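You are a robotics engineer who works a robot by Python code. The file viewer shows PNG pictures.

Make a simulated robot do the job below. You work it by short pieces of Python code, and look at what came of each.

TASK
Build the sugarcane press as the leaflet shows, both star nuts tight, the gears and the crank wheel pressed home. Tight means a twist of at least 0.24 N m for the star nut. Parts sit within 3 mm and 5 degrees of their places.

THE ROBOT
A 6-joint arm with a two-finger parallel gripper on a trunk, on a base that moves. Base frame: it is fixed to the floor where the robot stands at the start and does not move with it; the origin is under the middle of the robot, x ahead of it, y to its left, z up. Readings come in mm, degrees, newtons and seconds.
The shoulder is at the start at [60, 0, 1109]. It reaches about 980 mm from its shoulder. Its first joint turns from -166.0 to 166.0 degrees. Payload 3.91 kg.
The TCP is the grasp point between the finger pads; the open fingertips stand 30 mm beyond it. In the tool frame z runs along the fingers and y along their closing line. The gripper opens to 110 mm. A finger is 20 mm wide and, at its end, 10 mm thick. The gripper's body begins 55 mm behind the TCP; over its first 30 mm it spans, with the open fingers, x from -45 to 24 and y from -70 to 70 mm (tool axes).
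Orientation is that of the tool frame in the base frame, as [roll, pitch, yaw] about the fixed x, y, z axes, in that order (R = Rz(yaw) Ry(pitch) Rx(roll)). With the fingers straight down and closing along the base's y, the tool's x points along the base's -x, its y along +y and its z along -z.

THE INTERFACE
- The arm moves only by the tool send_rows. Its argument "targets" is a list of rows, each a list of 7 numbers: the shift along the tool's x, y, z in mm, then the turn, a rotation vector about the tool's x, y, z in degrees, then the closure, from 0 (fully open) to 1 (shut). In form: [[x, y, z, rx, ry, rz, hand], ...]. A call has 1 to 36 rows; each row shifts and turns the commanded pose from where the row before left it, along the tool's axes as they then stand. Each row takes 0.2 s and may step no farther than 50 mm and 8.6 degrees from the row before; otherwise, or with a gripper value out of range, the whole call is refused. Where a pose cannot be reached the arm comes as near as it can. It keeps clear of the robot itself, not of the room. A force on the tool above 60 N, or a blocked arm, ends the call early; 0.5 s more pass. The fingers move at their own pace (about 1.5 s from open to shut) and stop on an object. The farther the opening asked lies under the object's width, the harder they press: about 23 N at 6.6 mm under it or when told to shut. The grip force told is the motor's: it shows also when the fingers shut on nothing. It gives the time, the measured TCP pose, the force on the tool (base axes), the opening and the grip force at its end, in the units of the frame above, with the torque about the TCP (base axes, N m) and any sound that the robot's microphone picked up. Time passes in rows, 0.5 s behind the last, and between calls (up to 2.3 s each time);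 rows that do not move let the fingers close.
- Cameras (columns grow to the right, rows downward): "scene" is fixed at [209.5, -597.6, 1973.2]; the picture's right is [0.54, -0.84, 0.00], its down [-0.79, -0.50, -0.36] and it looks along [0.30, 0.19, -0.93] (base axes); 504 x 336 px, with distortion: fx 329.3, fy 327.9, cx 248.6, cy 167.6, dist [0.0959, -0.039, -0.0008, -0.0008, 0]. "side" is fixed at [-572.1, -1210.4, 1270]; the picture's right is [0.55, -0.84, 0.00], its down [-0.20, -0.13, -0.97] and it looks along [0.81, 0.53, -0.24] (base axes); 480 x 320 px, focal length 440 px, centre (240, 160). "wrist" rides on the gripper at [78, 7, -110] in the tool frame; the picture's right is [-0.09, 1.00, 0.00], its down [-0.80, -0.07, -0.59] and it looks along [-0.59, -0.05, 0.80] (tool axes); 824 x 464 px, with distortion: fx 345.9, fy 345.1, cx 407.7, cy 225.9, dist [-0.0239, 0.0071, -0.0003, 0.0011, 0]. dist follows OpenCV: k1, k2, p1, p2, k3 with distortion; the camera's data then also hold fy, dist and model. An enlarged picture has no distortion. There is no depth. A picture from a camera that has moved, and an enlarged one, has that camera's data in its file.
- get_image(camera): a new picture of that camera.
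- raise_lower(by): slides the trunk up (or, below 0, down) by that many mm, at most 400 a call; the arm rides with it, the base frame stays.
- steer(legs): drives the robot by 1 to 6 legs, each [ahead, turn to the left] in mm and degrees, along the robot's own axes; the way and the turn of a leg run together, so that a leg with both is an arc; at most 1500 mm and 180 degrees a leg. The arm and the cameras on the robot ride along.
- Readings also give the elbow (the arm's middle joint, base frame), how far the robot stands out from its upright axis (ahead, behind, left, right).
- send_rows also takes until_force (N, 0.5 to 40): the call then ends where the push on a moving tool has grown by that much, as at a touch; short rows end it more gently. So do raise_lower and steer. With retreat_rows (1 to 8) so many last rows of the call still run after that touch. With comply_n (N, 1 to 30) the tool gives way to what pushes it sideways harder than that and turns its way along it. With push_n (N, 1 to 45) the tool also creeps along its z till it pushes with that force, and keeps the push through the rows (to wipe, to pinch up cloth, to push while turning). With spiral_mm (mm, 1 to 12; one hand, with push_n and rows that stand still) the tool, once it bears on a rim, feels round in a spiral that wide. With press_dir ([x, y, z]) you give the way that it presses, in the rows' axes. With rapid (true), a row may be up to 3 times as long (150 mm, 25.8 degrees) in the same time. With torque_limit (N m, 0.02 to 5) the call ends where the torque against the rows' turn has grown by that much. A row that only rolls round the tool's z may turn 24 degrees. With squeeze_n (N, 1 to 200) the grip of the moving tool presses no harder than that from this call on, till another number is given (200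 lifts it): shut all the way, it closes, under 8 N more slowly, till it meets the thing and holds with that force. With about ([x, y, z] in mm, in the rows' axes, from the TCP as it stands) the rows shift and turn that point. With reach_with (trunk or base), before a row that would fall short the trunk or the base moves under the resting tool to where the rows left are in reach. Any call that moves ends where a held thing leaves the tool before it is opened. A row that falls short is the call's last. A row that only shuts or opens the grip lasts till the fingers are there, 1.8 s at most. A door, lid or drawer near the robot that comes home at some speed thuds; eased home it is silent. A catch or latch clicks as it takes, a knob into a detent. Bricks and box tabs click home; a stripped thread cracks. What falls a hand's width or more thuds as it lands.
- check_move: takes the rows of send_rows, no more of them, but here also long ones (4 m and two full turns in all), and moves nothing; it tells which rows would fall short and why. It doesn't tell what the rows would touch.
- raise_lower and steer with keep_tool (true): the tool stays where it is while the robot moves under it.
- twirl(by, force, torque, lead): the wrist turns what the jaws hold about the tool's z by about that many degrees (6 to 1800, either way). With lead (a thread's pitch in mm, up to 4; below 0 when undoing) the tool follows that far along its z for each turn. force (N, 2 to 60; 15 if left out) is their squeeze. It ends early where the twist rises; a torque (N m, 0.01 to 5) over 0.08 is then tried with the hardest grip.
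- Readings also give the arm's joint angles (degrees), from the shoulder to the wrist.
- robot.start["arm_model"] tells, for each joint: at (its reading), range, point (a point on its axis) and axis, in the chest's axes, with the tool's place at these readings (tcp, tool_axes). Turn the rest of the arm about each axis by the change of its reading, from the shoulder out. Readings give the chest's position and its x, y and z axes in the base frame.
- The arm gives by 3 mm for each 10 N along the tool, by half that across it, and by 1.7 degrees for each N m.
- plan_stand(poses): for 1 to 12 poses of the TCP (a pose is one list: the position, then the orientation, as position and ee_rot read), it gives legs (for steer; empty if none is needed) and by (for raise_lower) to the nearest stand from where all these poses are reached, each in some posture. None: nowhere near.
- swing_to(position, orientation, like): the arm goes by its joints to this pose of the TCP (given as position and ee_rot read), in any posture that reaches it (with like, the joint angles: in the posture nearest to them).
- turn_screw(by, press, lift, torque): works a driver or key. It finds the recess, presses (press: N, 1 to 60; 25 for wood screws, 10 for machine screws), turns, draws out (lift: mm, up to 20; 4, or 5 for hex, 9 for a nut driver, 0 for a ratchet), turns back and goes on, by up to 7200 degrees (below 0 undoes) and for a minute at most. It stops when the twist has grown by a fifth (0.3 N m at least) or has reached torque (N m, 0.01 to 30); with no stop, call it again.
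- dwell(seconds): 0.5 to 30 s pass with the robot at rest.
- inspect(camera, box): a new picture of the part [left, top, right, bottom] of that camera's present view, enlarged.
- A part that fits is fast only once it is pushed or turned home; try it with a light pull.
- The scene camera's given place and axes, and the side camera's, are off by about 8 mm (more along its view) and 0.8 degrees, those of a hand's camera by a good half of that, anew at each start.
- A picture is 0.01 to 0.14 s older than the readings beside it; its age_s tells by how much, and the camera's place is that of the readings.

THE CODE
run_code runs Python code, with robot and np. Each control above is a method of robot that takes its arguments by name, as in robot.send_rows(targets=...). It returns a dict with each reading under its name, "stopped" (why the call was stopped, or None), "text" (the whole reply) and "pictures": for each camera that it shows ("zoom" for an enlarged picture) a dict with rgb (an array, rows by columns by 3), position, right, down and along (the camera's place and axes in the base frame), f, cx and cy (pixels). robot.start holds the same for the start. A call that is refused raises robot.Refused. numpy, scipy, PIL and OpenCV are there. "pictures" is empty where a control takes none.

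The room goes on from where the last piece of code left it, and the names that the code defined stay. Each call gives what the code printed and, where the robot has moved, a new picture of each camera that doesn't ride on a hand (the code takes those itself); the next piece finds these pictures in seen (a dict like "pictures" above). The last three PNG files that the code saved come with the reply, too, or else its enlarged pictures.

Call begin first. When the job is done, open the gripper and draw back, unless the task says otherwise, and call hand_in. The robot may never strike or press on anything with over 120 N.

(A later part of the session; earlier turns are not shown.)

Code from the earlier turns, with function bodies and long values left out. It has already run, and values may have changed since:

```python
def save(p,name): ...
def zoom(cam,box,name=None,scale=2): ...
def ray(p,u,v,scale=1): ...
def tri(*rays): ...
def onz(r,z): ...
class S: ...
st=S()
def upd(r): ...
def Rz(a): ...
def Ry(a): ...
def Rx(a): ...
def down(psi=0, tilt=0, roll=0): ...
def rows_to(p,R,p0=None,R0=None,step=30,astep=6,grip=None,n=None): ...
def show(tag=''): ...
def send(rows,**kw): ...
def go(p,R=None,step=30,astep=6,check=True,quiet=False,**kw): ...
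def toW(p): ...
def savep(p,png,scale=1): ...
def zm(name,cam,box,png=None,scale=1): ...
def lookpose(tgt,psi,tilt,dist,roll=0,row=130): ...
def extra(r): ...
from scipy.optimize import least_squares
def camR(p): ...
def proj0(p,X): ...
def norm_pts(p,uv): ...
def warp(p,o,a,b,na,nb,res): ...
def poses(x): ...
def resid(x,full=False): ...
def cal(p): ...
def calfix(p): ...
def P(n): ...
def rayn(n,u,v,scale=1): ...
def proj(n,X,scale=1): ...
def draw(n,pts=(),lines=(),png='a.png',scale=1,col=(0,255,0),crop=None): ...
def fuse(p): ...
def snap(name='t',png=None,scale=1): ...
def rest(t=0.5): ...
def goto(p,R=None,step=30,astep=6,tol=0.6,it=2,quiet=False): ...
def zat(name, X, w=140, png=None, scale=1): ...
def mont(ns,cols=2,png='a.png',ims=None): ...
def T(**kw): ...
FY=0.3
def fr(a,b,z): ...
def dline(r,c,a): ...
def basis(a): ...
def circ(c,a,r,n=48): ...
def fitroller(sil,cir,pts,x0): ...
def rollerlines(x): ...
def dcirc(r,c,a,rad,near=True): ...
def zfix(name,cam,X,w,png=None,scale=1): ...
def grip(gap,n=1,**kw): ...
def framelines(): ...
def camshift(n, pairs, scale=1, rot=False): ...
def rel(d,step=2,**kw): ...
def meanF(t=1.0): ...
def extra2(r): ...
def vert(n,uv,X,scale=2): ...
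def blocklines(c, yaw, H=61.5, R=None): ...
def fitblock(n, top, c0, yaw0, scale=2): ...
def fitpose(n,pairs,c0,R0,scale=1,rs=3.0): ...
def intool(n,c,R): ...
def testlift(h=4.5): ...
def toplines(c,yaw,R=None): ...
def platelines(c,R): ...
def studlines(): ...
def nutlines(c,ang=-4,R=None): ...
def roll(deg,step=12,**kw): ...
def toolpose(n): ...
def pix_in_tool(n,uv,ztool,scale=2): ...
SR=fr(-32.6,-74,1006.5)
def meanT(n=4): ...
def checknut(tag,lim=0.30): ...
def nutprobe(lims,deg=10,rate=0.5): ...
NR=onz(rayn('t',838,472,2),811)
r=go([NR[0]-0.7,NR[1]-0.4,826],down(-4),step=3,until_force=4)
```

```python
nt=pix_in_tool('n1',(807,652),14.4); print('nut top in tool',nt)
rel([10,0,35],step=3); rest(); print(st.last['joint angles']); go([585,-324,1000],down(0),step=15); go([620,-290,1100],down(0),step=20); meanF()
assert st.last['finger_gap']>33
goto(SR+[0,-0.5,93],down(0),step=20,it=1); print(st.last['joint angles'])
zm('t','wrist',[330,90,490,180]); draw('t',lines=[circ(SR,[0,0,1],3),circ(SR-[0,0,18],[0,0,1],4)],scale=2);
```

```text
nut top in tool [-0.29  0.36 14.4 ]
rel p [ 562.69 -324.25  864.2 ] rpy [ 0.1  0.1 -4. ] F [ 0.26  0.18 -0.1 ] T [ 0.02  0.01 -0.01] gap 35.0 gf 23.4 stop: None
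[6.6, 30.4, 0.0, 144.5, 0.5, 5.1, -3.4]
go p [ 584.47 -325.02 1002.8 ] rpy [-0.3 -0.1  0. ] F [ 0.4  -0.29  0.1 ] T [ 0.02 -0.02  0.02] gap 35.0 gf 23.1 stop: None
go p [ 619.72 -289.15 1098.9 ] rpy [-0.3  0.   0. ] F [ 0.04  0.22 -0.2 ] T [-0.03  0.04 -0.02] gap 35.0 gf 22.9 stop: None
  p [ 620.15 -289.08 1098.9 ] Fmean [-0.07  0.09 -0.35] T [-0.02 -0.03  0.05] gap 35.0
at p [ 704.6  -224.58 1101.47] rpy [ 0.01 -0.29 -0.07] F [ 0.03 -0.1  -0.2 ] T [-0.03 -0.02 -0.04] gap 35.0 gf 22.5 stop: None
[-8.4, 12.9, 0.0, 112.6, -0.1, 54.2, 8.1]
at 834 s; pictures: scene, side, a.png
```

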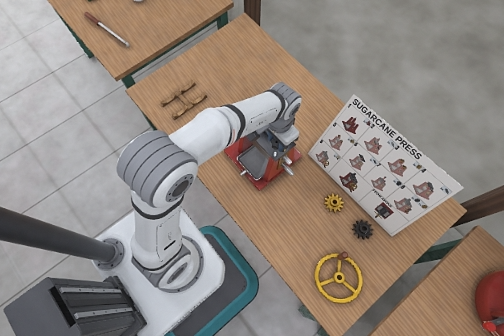

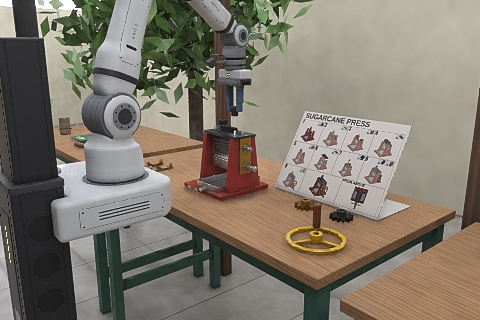

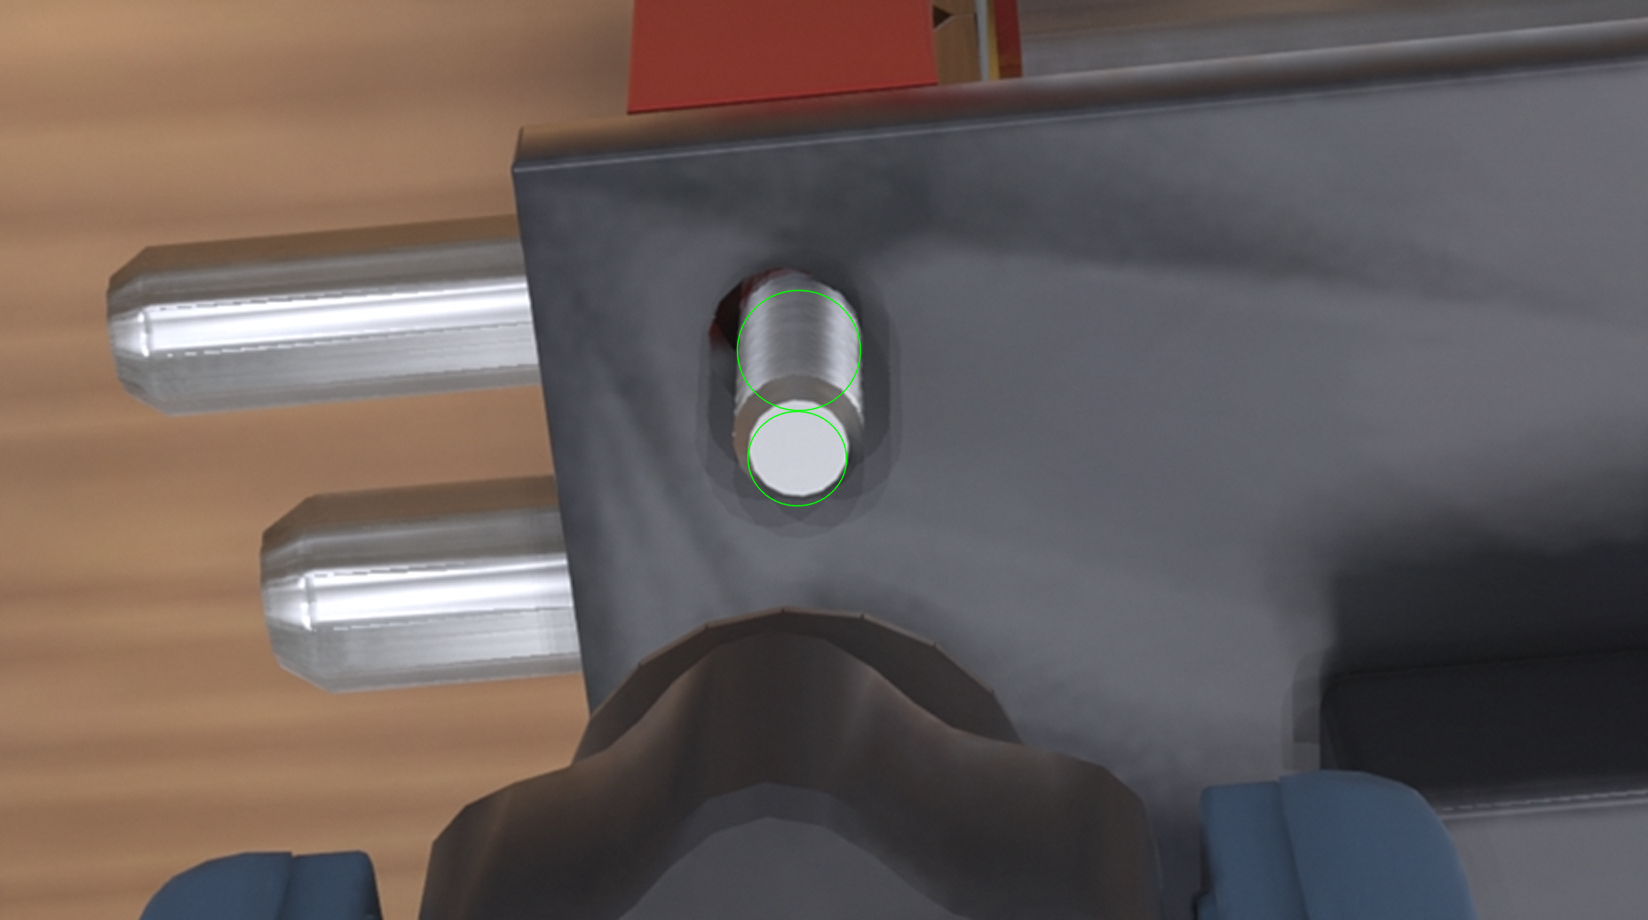

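```python
S_=onz(rayn('t',799,448,2),1006.5); pt,Rt=toolpose('t')
nut=np.array([0.0,0.4,0]); d=(S_-(pt+down(0)@nut))*[1,1,0]; print(S_,d)
go(st.p+d+[0,0,1057-st.p[2]],down(0),step=6); meanF(); show()
r=rel([0,0,-22],step=1,until_force=3); meanF()
zfix('s0','side',SR+[0,0,5],80,'b.png',2); zm('t','wrist',[290,110,530,245],'a.png',1)
```

```text
[ 704.68 -224.67 1006.5 ] [ 0.49 -0.42 -0.  ]
go p [ 706.05 -224.37 1055.6 ] rpy [-0.2  0.4  0. ] F [ 0.07  0.44 -0.8 ] T [0.02 0.01 0.01] gap 35.0 gf 22.9 stop: None
  p [ 705.48 -225.02 1055.72] Fmean [-0.07 -0.   -0.36] T [-0.02 -0.02  0.  ] gap 35.0
 p [ 705.48 -225.02 1055.72] rpy [-0.14  0.5  -0.05] F [ 0.4  -0.29 -1.2 ] T [-0.02 -0.02  0.  ] gap 35.0 gf 23.1 stop: None
   >> stopped in row 19: the force on the tool changed by as much as was asked; the commanded pose now lies on the row's line, as far along as the tool got
rel p [ 706.41 -224.16 1038.6 ] rpy [-0.1  0.2  0.1] F [-1.73  0.2  -1.3 ] T [-0.02 -0.14  0.01] gap 35.0 gf 22.7 stop: stopped in row 19: the force on the tool changed by as much as was asked; the commanded pose now lies on the row's line, as far along as the tool got
  p [ 706.88 -223.97 1037.46] Fmean [ 0.54  1.66 -2.41] T [ 0.03 -0.12 -0.01] gap 35.0
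at 843 s; pictures: scene, side, b.png, a.png
```

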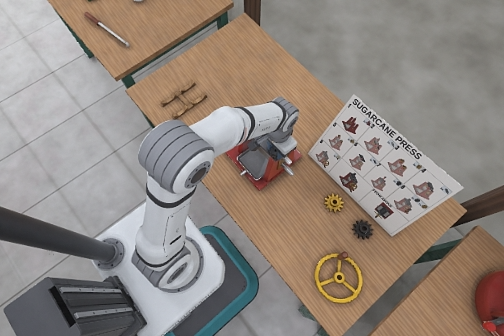

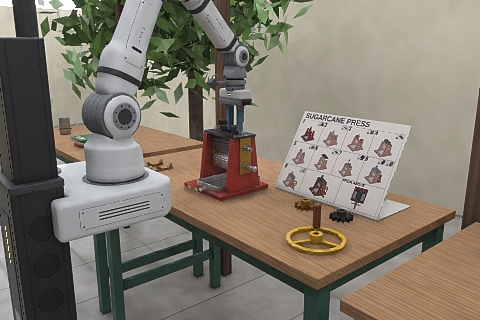

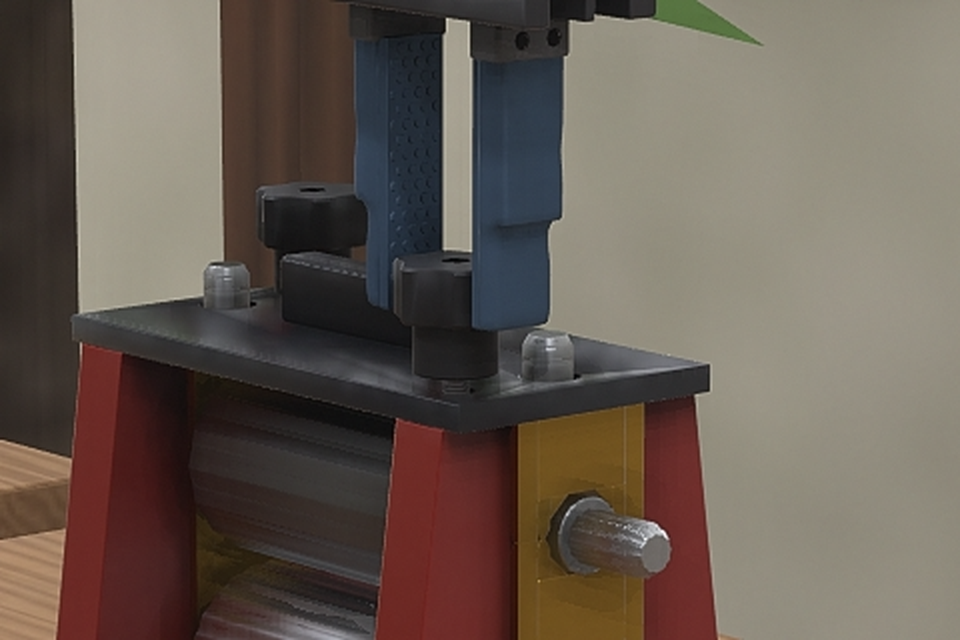

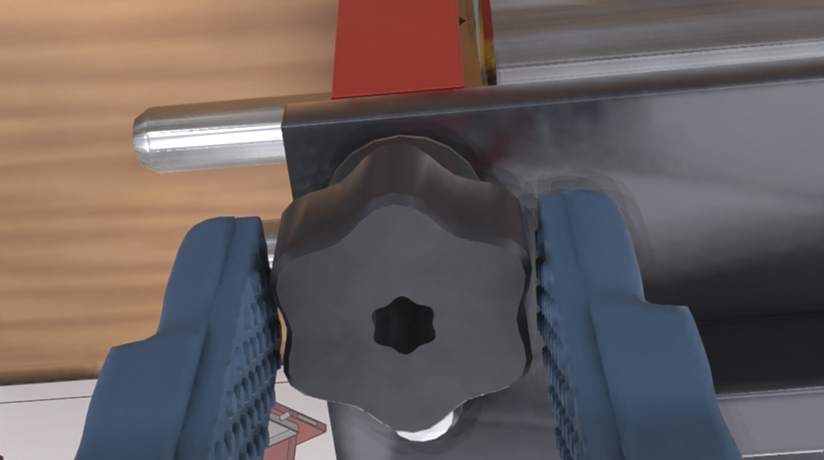

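```python
rel([0.0,0.2,-0.3]); meanF()
for k in range(3):
    r=upd(robot.twirl(by=1800 if k==0 else 900,force=15,torque=0.36,lead=1.25)); extra2(r); stp=r['stopped']; st.grip=1-r['finger_gap']/110; rest(); show(); print(stp)
    if stp or 'stopped' in r['text']: break
zfix('s2','side',SR+[0,0,5],80,'b.png',2); zm('t','wrist',[290,110,530,245],'a.png',1)
```

```text
rel p [ 706.41 -224.16 1038.6 ] rpy [0.  0.2 0.1] F [ 3.43  0.42 -0.1 ] T [ 0.02 -0.09  0.  ] gap 35.0 gf 22.7 stop: None
  p [ 706.9  -223.93 1037.47] Fmean [2.7  0.52 0.28] T [ 0.03 -0.06  0.01] gap 35.0
   >> fingers rolled: 1040.0 | strokes: 7
 p [ 705.66 -225.21 1033.5 ] rpy [  -0.17    0.79 -140.01] F [ 0.87 -0.46  0.6 ] T [-0.    0.01  0.  ] gap 54.0 gf 0.1 stop: None
None
   >> fingers rolled: 491.0 | strokes: 5 | stopped: the twist at the wrist rose to the torque asked for
 p [ 705.77 -223.89 1032.69] rpy [  0.15  -0.02 -66.02] F [0.13 0.25 0.  ] T [0.03 0.02 0.03] gap 54.7 gf 0.0 stop: None
the twist at the wrist rose to the torque asked for
at 952 s; pictures: scene, side, b.png, a.png
```

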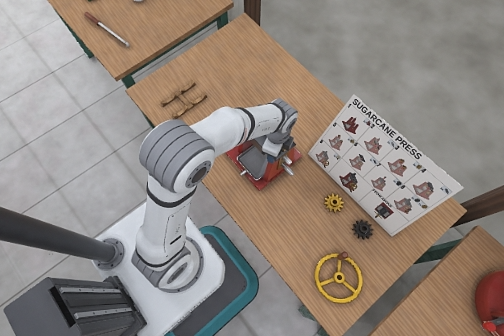

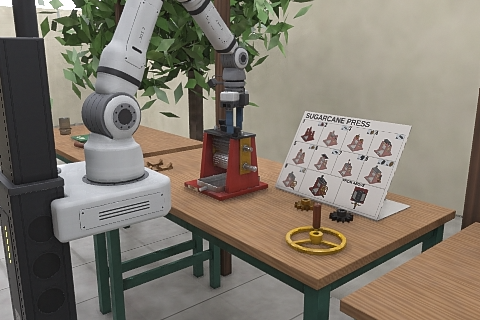

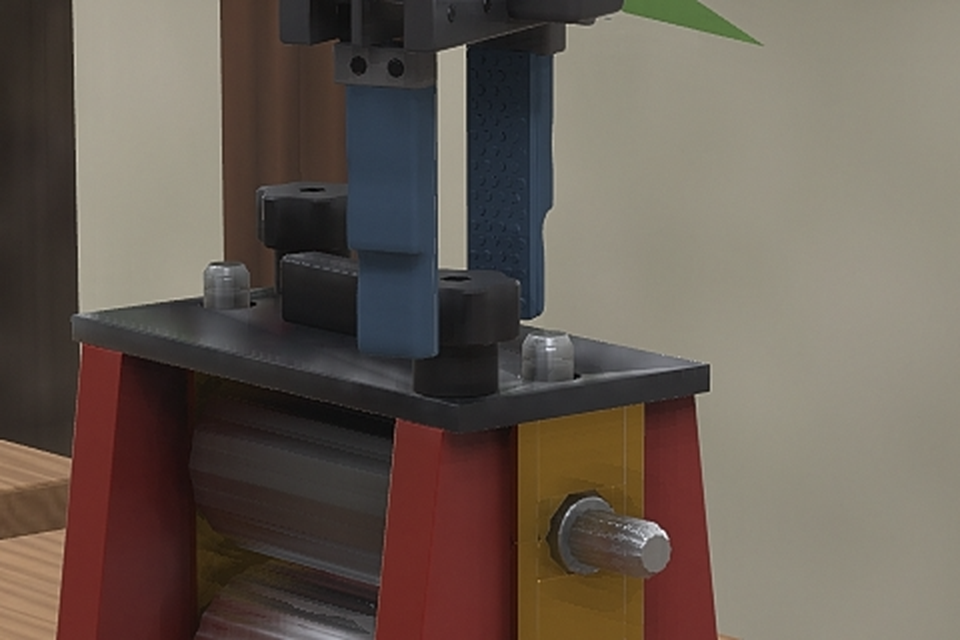

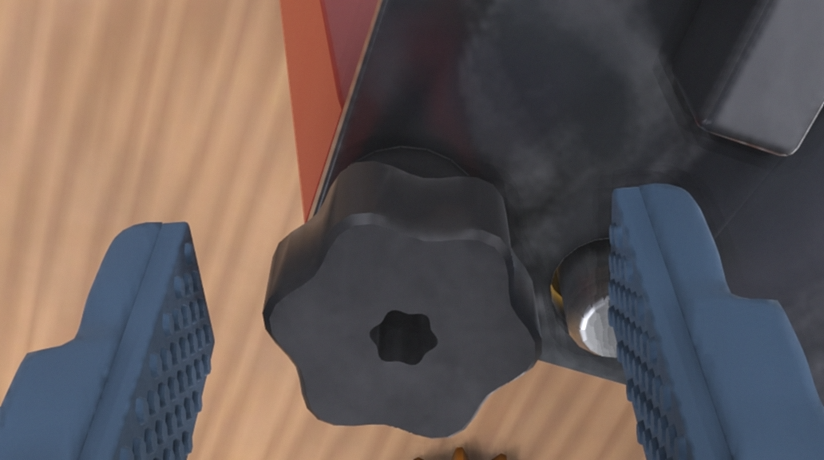

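```python
rel([0,0,1.5]); rest(); zm('cna','wrist',[290,110,530,245])
nutprobe([0.30,0.35,0.38],deg=12); rest(); zm('cnb','wrist',[290,110,530,245]); mont(['cna','cnb'])
```

```text
rel p [ 705.63 -223.67 1034.4 ] rpy [  0.1   0.  -66. ] F [ 0.27  0.5  -0.3 ] T [-0.    0.01 -0.02] gap 54.7 gf 0.1 stop: None
   >> mean force: [-0.69, 0.09, -0.3]
grip p [ 705.49 -223.92 1034.  ] rpy [  0.   0. -66.] F [-0.65  0.43 -3.2 ] T [-0.02 -0.03  0.04] gap 34.0 gf 22.4 stop: None
lim 0.3 T0 0.007 end -0.06 rest -0.05 turned 0.3 | stopped in row 4: the torque grew by the amount asked; the commanded pose is now the measured one
   >> stopped in row 4: the torque grew by the amount asked; the commanded pose is now the measured one
   >> mean force: [-0.26, 0.01, 0.12]
grip p [ 704.77 -223.61 1034.  ] rpy [  0.1   0.  -66.3] F [ 0.22 -0.04 -0.3 ] T [-0.02 -0.01  0.  ] gap 44.0 gf 0.1 stop: None
   >> mean force: [-0.35, 0.0, 0.69]
grip p [ 704.87 -224.95 1033.9 ] rpy [  0.    0.  -66.3] F [0.16 0.15 3.7 ] T [-0.01  0.05  0.  ] gap 34.4 gf 22.9 stop: None
lim 0.35 T0 -0.003 end -0.07 rest -0.04 turned 0.2 | stopped in row 4: the torque grew by the amount asked; the commanded pose is now the measured one
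   >> stopped in row 4: the torque grew by the amount asked; the commanded pose is now the measured one
   >> mean force: [0.03, -0.4, 0.22]
grip p [ 705.06 -224.89 1033.7 ] rpy [  0.1   0.  -66.5] F [-0.41 -0.02 -0.3 ] T [ 0.02 -0.01  0.03] gap 44.1 gf 0.1 stop: None
   >> mean force: [-1.09, -0.14, 0.14]
grip p [ 704.96 -224.92 1033.5 ] rpy [  0.1   0.  -66.5] F [-0.77 -0.23  0.5 ] T [-0.    0.01  0.02] gap 34.1 gf 23.2 stop: None
lim 0.38 T0 0.02 end 0.02 rest -0.013 turned 0.2 | stopped in row 4: the torque grew by the amount asked; the commanded pose is now the measured one
   >> stopped in row 4: the torque grew by the amount asked; the commanded pose is now the measured one
   >> mean force: [0.15, -0.12, -0.07]
grip p [ 704.43 -224.87 1035.2 ] rpy [  0.    0.  -66.7] F [0.48 0.15 1.2 ] T [ 0.   -0.01 -0.01] gap 44.1 gf 0.1 stop: None
tile 824 460
at 972 s; pictures: scene, side, a.png
```

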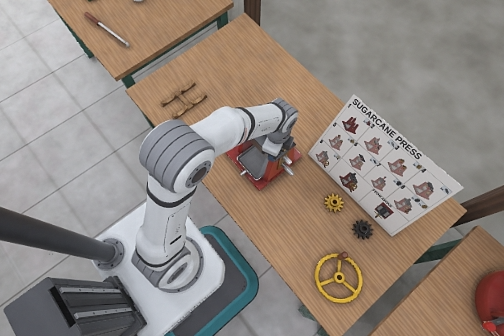

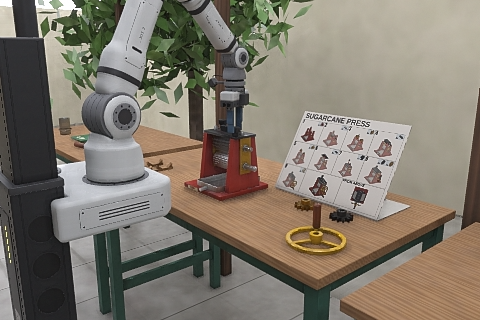

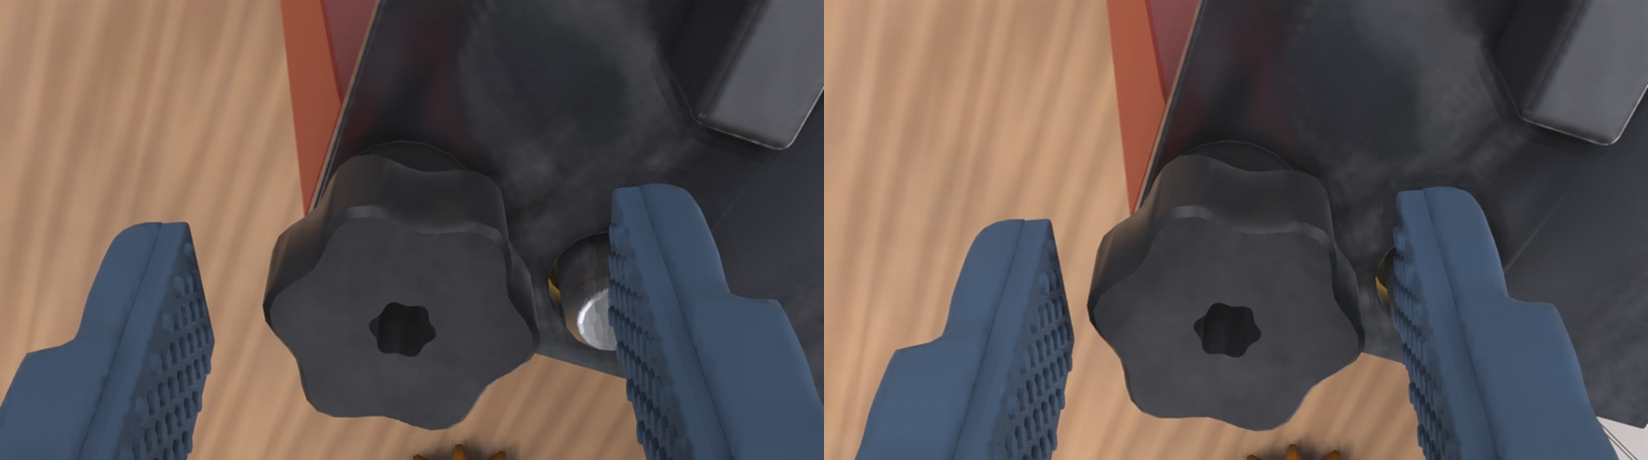

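```python
T0=meanT(4)[2]; grip(0); print('T0',T0,'gripped',meanT(2)[2])
send([[0,0,0,0,0,0.3,1]]*3); ts=[(st.last['clock'],round(st.T[2]-T0,2),st.last['ee_rot'][2])]
for i in range(10):
    upd(robot.dwell(seconds=0.5)); ts.append((st.last['clock'],round(st.T[2]-T0,2),st.last['ee_rot'][2]))
print(ts)
for i in range(8):
    send([[0,0,0,0,0,0.12,1]]); a=st.T[2]-T0; b=meanT(2)[2]-T0; print(i,round(a,2),round(b,2),st.last['ee_rot'][2],st.last['joint angles'][-1])
    if b>0.33: break
grip(44); rest(); zm('cnb','wrist',[290,110,530,245]); mont(['cna','cnb'])
```

```text
>> mean force: [0.54, -1.17, -0.01]
grip p [ 704.48 -225.38 1035.1 ] rpy [  0.    0.  -66.7] F [ 1.38 -2.82  0.9 ] T [ 0.02 -0.01  0.  ] gap 34.1 gf 23.0 stop: None
T0 -0.0025 gripped -0.005
[(977.1, np.float64(0.17), 96.1), (977.6, np.float64(0.22), 96.0), (978.1, np.float64(0.19), 95.9), (978.6, np.float64(0.22), 95.9), (979.1, np.float64(0.16), 95.9), (979.7, np.float64(0.14), 95.8), (980.2, np.float64(0.1), 95.8), (980.7, np.float64(0.09), 95.8), (981.2, np.float64(0.15), 95.6), (981.7, np.float64(0.11), 95.6), (982.2, np.float64(0.11), 95.6)]
0 0.11 0.1 95.6 75.4
1 0.3 0.17 95.4 75.7
2 0.13 0.14 95.4 75.8
3 0.13 0.15 95.4 75.8
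4 0.34 0.17 95.0 76.0
5 0.17 0.11 95.0 76.1
6 0.13 0.1 94.9 76.2
7 0.32 0.18 94.6 76.4
   >> mean force: [0.57, -1.13, 0.23]
grip p [ 705.69 -223.54 1033.8 ] rpy [  0.   -0.2 -68.4] F [ 0.2  -0.99 -0.2 ] T [-0.04 -0.01  0.  ] gap 44.4 gf 0.1 stop: None
tile 824 460
at 994 s; pictures: scene, side, a.png
```

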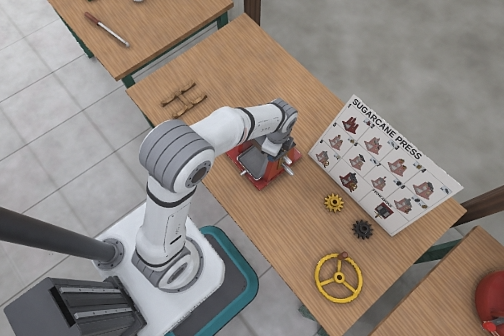

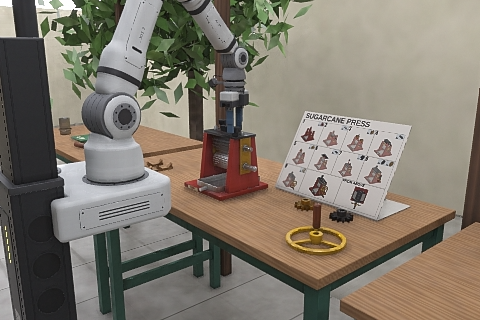

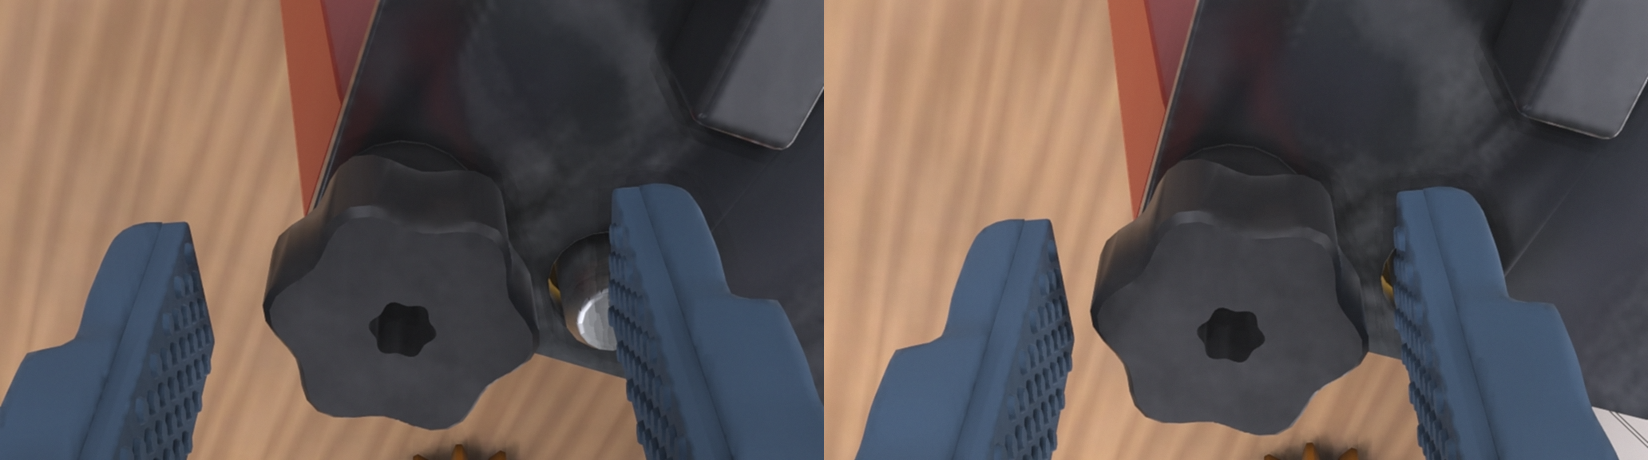

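```python
grip(54); rel([0,0,55],step=8,until_force=6); rest(); grip(110)
go([740,-420,1085],down(0)); 
goto([790,-510,905],down(0,8),it=0,step=20); snap('w0','c.png'); zat('y0',[805,-457,800],220,'a.png',2); zat('k0z',[818,-584,800],220,'b.png',2)
```

```text
>> mean force: [0.16, -0.06, -0.2]
grip p [ 705.91 -223.58 1033.6 ] rpy [  0.   -0.2 -68.4] F [-0.3   0.64  0.8 ] T [0.   0.   0.04] gap 54.1 gf 0.0 stop: None
rel p [ 703.57 -223.77 1089.5 ] rpy [  0.   -0.2 -68.4] F [-0.17 -0.47 -0.3 ] T [ 0.01 -0.01 -0.01] gap 54.1 gf 0.1 stop: None
   >> mean force: [0.03, -0.15, 0.04]
grip p [ 703.98 -223.75 1089.  ] rpy [ -0.1  -0.2 -68.4] F [-0.07 -0.12 -0.5 ] T [ 0.01  0.01 -0.01] gap 110.1 gf 0.1 stop: None
go p [ 740.63 -421.27 1083.9 ] rpy [0.4 0.1 0. ] F [ 0.01  0.32 -0.9 ] T [-0.    0.01  0.  ] gap 110.1 gf 0.1 stop: None
at p [ 789.87 -509.87  905.12] rpy [-0.28  7.83 -0.1 ] F [ 0.1   0.35 -0.6 ] T [ 0.   -0.01 -0.01] gap 110.1 gf 0.1 stop: None
at 1005 s; pictures: scene, side, c.png, a.png, b.png
```

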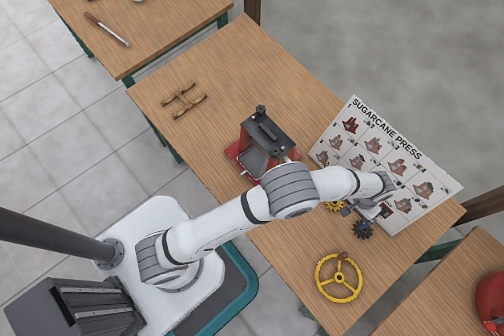

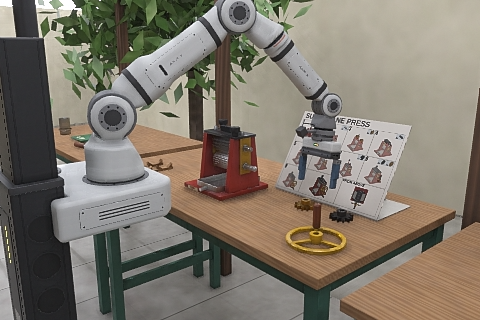

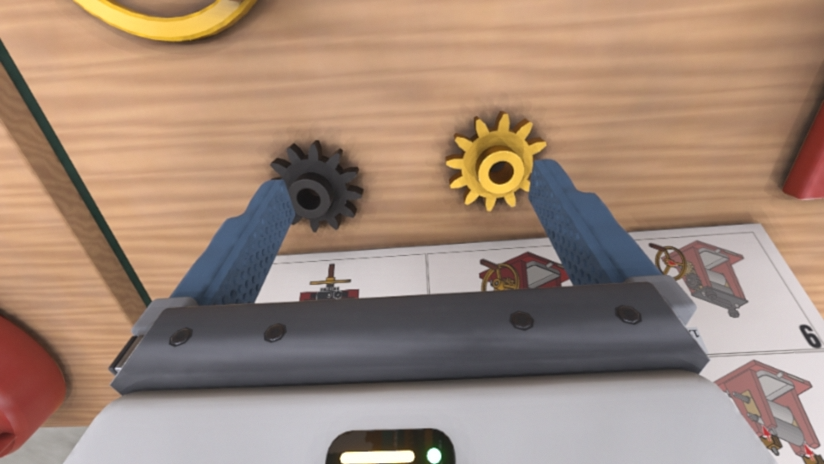

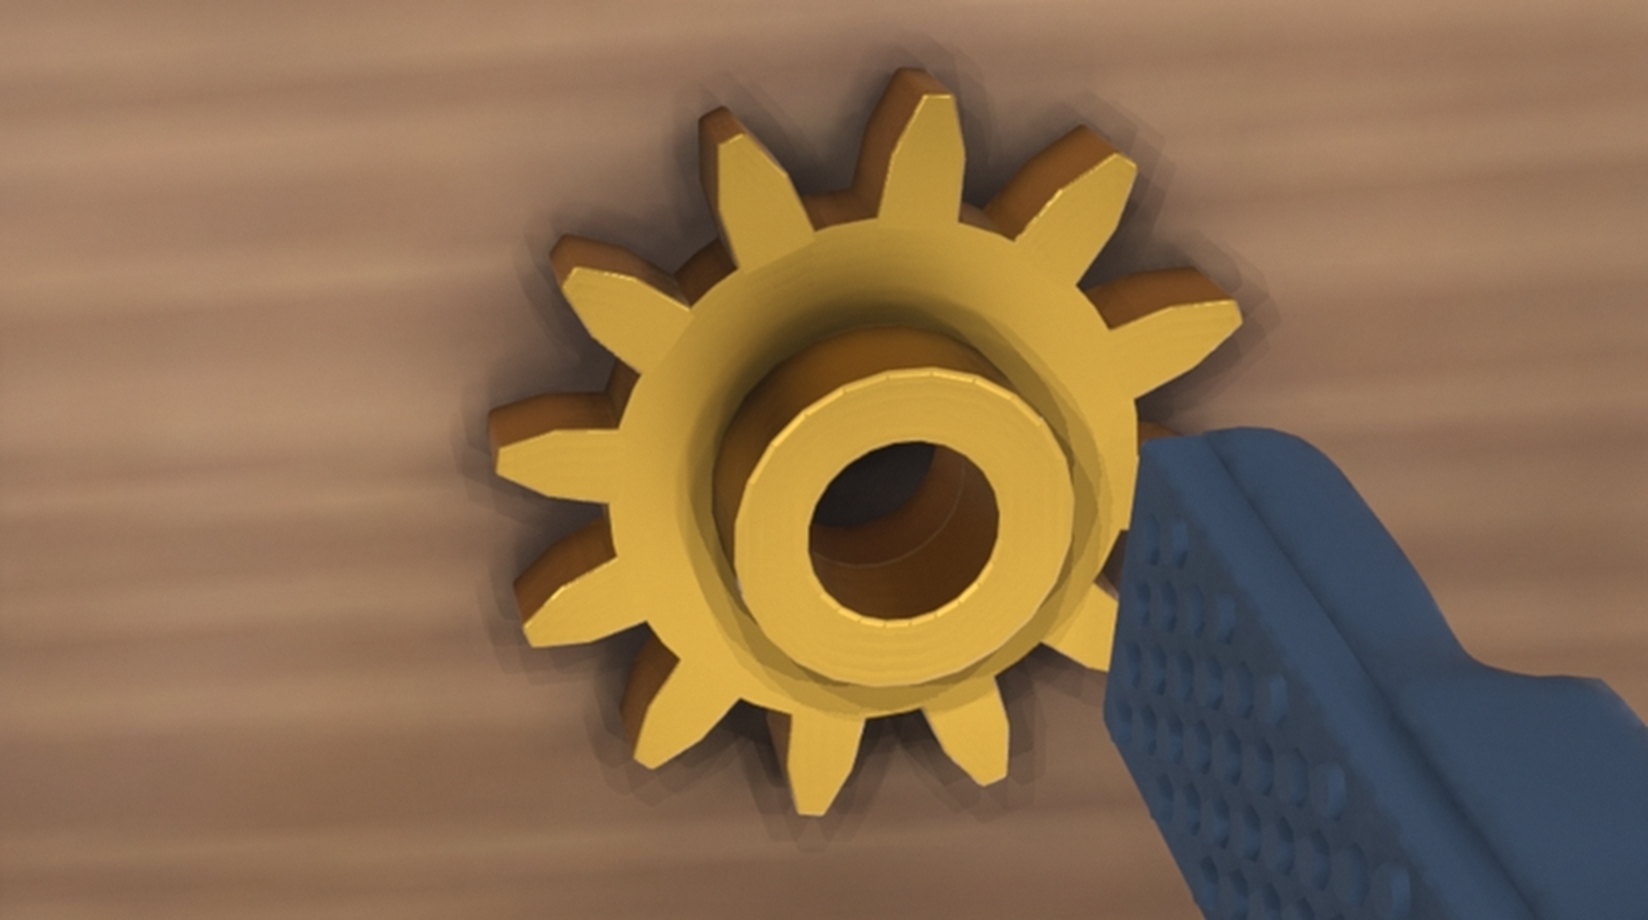

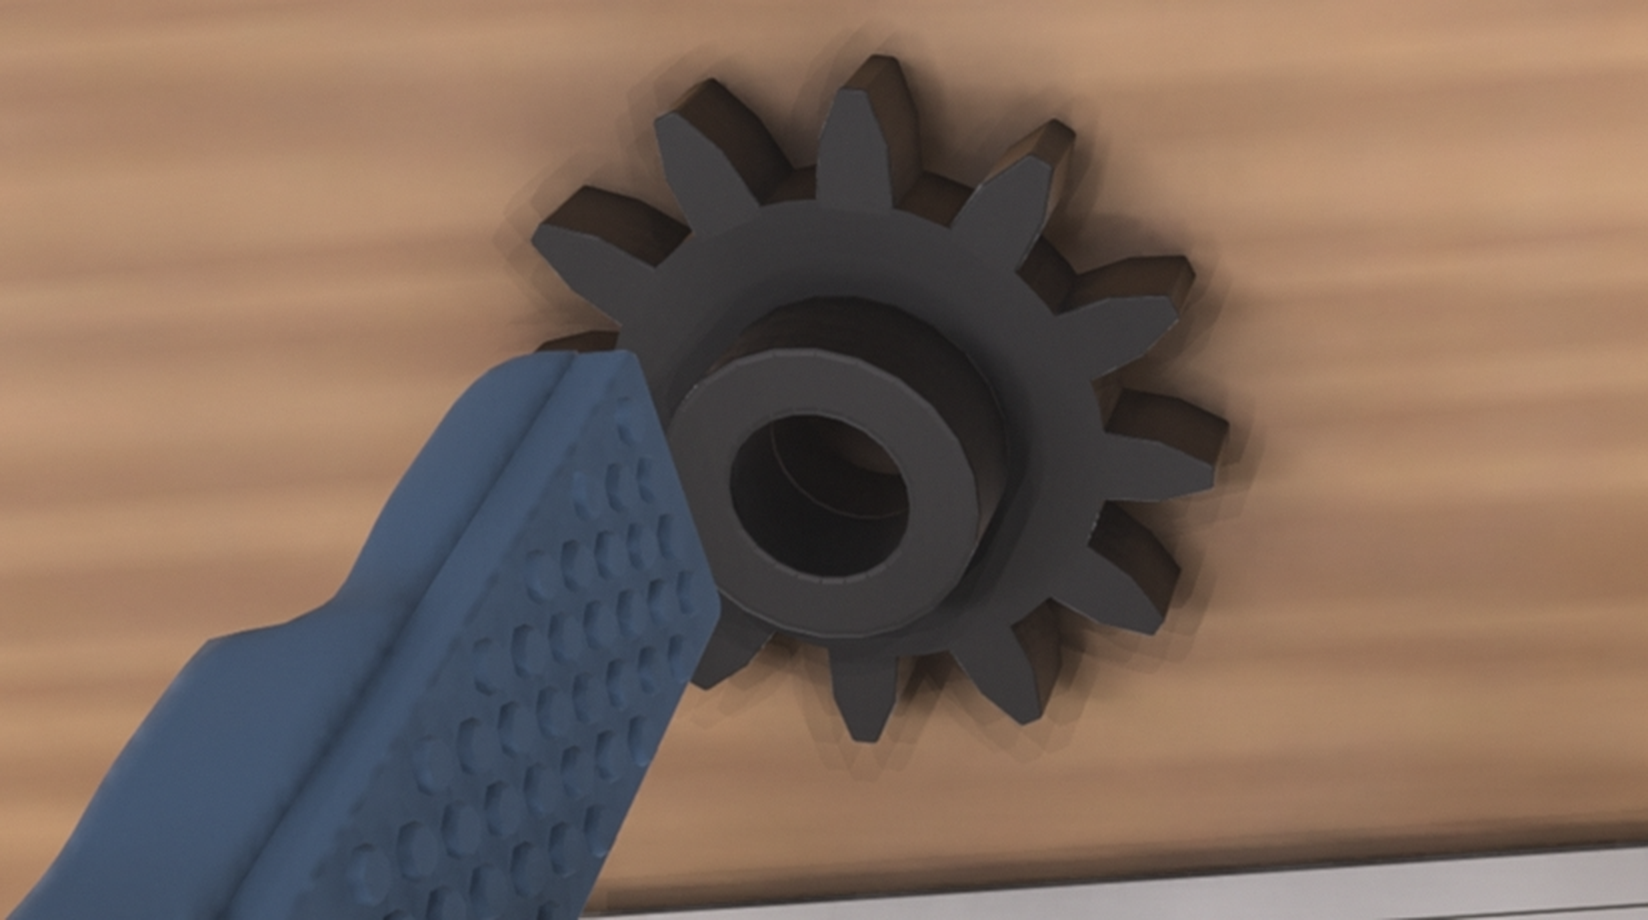

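```python
def fitgear(n,tips,z,scale=2):
    Q=np.array([onz(rayn(n,*uv,scale),z)[:2] for uv in tips])
    s=least_squares(lambda x:np.linalg.norm(Q-x[:2],axis=1)-x[2],[*Q.mean(0),36])
    a=np.arctan2(*(Q-s.x[:2]).T[::-1]); ph=np.degrees(np.angle(np.exp(12j*a).mean()))/12
    return s.x,ph
yt=[(937,95),(1128,160),(1238,310),(997,781),(810,815),(643,763),(528,636),(498,461),(568,280),(730,141)]
kt=[(853,90),(1039,160),(1174,306),(1213,477),(1157,626),(1031,721),(865,741),(536,235),(663,118)]
for a,b in zip([(910,69),(1089,130),(712,112),(557,242)],[(937,95),(1128,160),(730,141),(568,280)]):
    X=onz(rayn('y0',*a,2),780.5); print(vert('y0',b,X)-X)
for z in (791,792.5,794):
    print(z,fitgear('y0',yt,z),fitgear('k0z',kt,z))
print(onz(rayn('y0',904,533,2),805.4),onz(rayn('k0z',820,495,2),805.4),tri(rayn('k0z',820,495,2),rayn('u0z',1527,336,2),rayn('u1z',1166,811,2)))
c=onz(rayn('y0',904,533,2),805.4)
for uv in [(808,540),(1000,520),(735,545),(1073,510)]: print(np.linalg.norm(onz(rayn('y0',*uv,2),805.4)-c))
print(np.linalg.norm(onz(rayn('y0',610,470,2),792.5)[:2]-fitgear('y0',yt,792.5)[0][:2]))
goto([650,-640,960],down(0,10),it=0,step=20); snap('w1'); zat('w1z',[640,-645,800],440,'a.png',2)
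goto([640,-690,955],down(70,-8),it=0,step=20); snap('w2'); zat('w2z',[640,-645,810],440,'b.png',2)
```

```text
[ 0.11 -0.1  11.38]
[ 0.02 -0.02 12.44]
[ 0.12 -0.18 11.84]
[ 0.1  -0.29 13.28]
791 (array([ 809.5 , -450.73,   35.38]), np.float64(-7.5007965056282435)) (array([ 818.4 , -583.97,   35.27]), np.float64(-11.407566446946234))
792.5 (array([ 808.96, -451.05,   35.16]), np.float64(-7.500796505626098)) (array([ 817.8 , -583.44,   35.04]), np.float64(-11.407566446945957))
794 (array([ 808.42, -451.37,   34.93]), np.float64(-7.500796505623584)) (array([ 817.2 , -582.9 ,   34.82]), np.float64(-11.407566446960297))
[ 809.45 -450.73  805.4 ] [ 818.22 -583.95  805.4 ] (array([ 817.89, -583.84,  805.57]), [0.24, 0.87, 1.09])
8.531618447933484
8.477694146492567
15.045347865352495
14.88552242217015
24.60521578131037
at p [ 649.44 -640.22  960.91] rpy [ 0.04  9.99 -0.05] F [-0.47  0.17  0.6 ] T [0.02 0.01 0.02] gap 110.1 gf 0.0 stop: None
at p [ 639.74 -690.37  953.18] rpy [ 0.23 -7.98 70.08] F [-0.08 -0.76  0.7 ] T [-0.    0.01  0.01] gap 110.1 gf 0.1 stop: None
at 1011 s; pictures: scene, side, a.png, b.png
```

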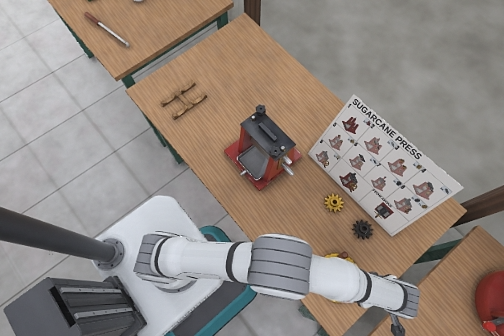

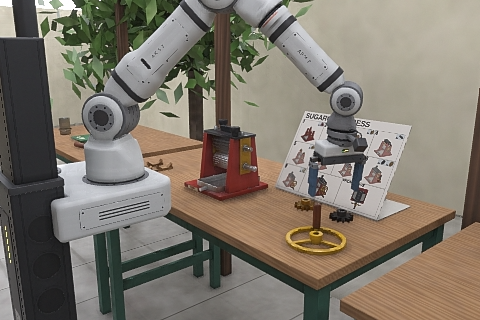

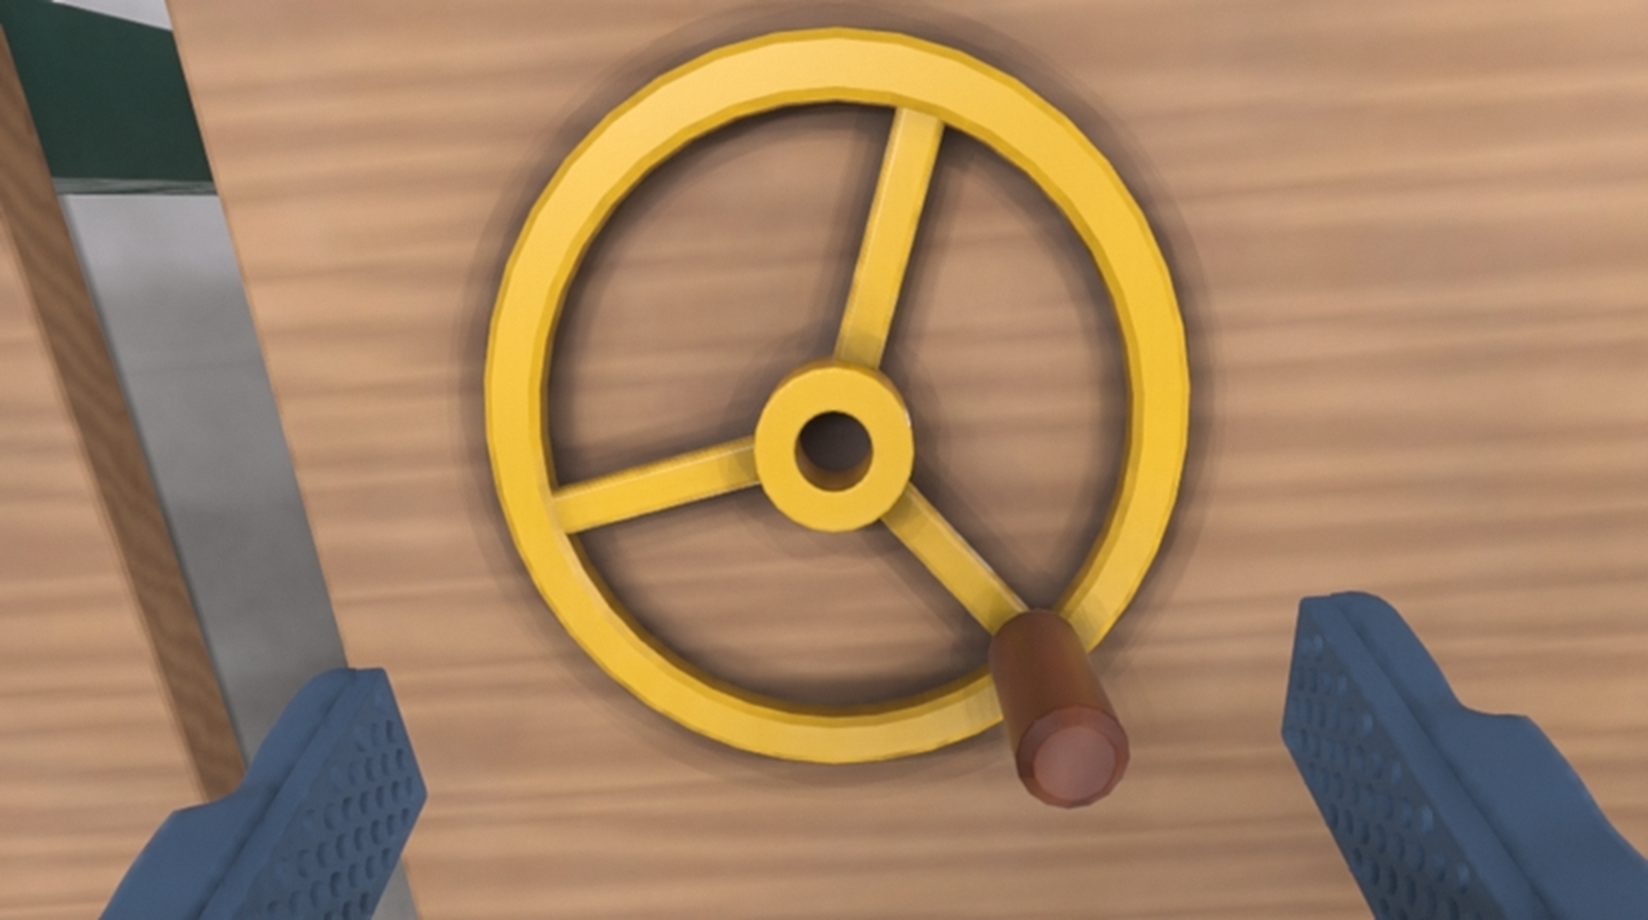

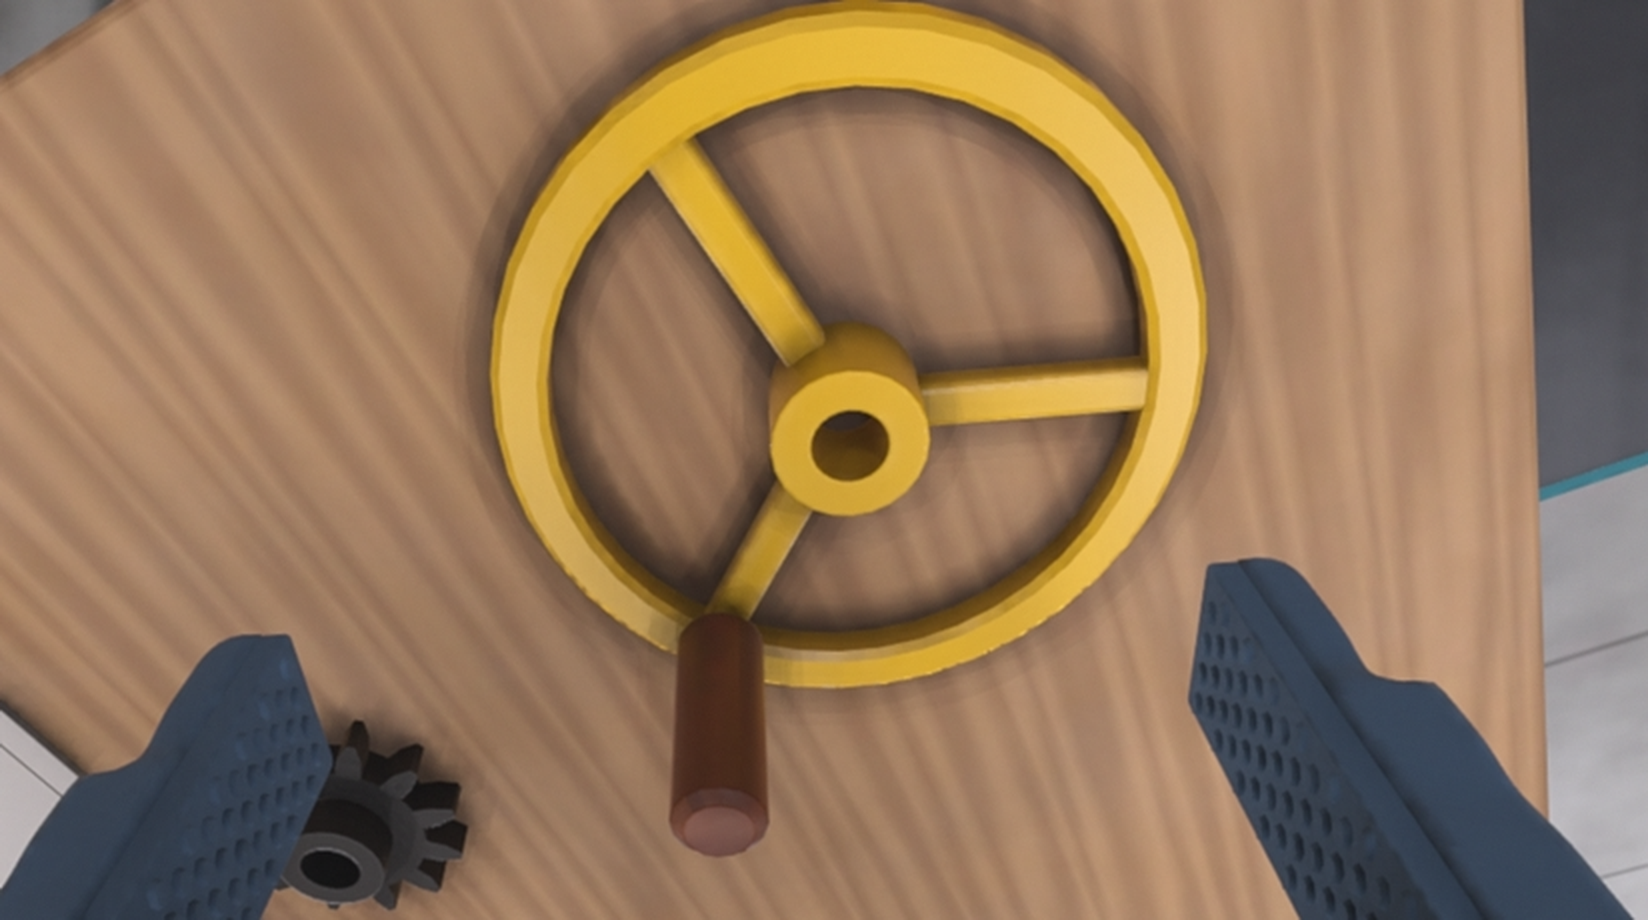

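```python
WH,e=T(w1z=(834,450),w2z=(851,445)); print('hub top',WH,e)
HT,e=T(w1z=(1074,763),w2z=(719,830)); print('handle top',HT,e,np.linalg.norm((HT-WH)[:2]),np.degrees(np.arctan2(*(HT-WH)[1::-1])))
for uv in [(755,447),(914,447),(795,450),(874,450)]: print(np.linalg.norm(onz(rayn('w1z',*uv,2),WH[2])-WH))
for uv in [(485,400),(1190,390),(548,400),(1127,390),(840,28),(840,763)]: print(np.linalg.norm(onz(rayn('w1z',*uv,2),789)[:2]-WH[:2]))
print('spoke/hub',T(w1z=(838,352),w2z=(924,390)),T(w1z=(757,480),w2z=(792,362)))
for uv in [(1015,752),(1130,745)]: print(dline(rayn('w1z',*uv,2),HT,np.array([0,0,1.])))
def horiz(roll_=0,yaw=FY): return Rz(yaw)@Ry(roll_)@np.array([[0,1,0],[0,0,1],[1,0,0.]])
print(horiz(),down(90,-90))
for p in ([738,-344,884],[738,-272,884],[738,-272,947],[738,-400,1000]):
    print(robot.check_move(targets=rows_to(p,horiz(),n=1))['text'])
```

```text
hub top [ 635.21 -643.25  801.02] [0.65, 0.65]
handle top [ 687.71 -599.96  857.31] [0.99, 0.99] 68.04674495306813 39.506424713868306
17.027139403224588
17.36860609582395
8.396218567992577
8.760518215779042
78.4444798210325
78.8426796914928
64.4212526762979
65.17806930198098
77.95944162204312
79.45626217492799
spoke/hub (array([ 617.28, -641.08,  786.61]), [0.23, 0.23]) (array([ 641.31, -661.57,  791.69]), [1.21, 1.21])
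10.54333464159426
10.56821255000694
[[ 0.    1.   -0.01]
 [ 0.    0.01  1.  ]
 [ 1.    0.    0.  ]] [[-0. -1.  0.]
 [-0.  0.  1.]
 [-1.  0. -0.]]
every row is in reach
every row is in reach
every row is in reach
every row is in reach
at 1011 s; pictures: scene, side
```

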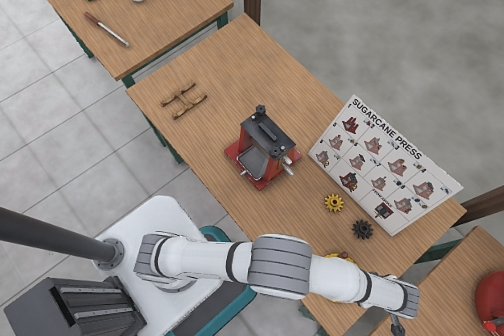

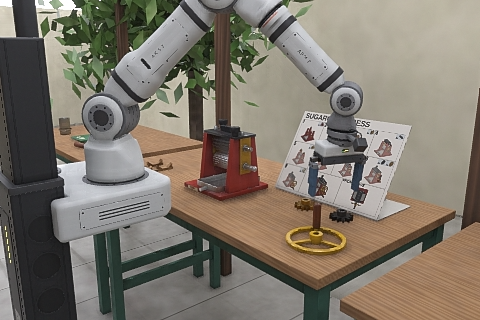

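```python
def leafpt(v,z): return np.array([877+0.52*(z-785),v,z])
go([700,-620,1000],down(0,0),step=20)
p,R=lookpose(leafpt(-600,850),0,-30,250); print(p); go(p,R,step=20); rest(); snap('L0')
zat('La',leafpt(-615,905),170,'a.png',2); zat('Lb',leafpt(-590,828),190,'b.png',2)
p,R=lookpose(leafpt(-450,830),0,-30,250); go(p,R,step=20); rest()
zat('Lc',leafpt(-450,828),200,'c.png',2)
```

```text
go p [ 701.71 -618.57 1001.5 ] rpy [0.  0.1 0. ] F [ 0.88 -0.15  0.7 ] T [-0.01  0.01 -0.02] gap 110.1 gf 0.1 stop: None
[ 839.54 -599.61  951.48]
go p [ 837.19 -599.94  951.4 ] rpy [  0.  -29.9   0. ] F [-0.4   0.61 -0.1 ] T [ 0.01  0.02 -0.02] gap 110.1 gf 0.0 stop: None
go p [ 828.81 -449.42  931.  ] rpy [ -0.1 -29.9   0. ] F [ 0.25 -0.13  0.1 ] T [-0.02  0.    0.01] gap 110.1 gf 0.1 stop: None
at 1019 s; pictures: scene, side, a.png, b.png, c.png
```

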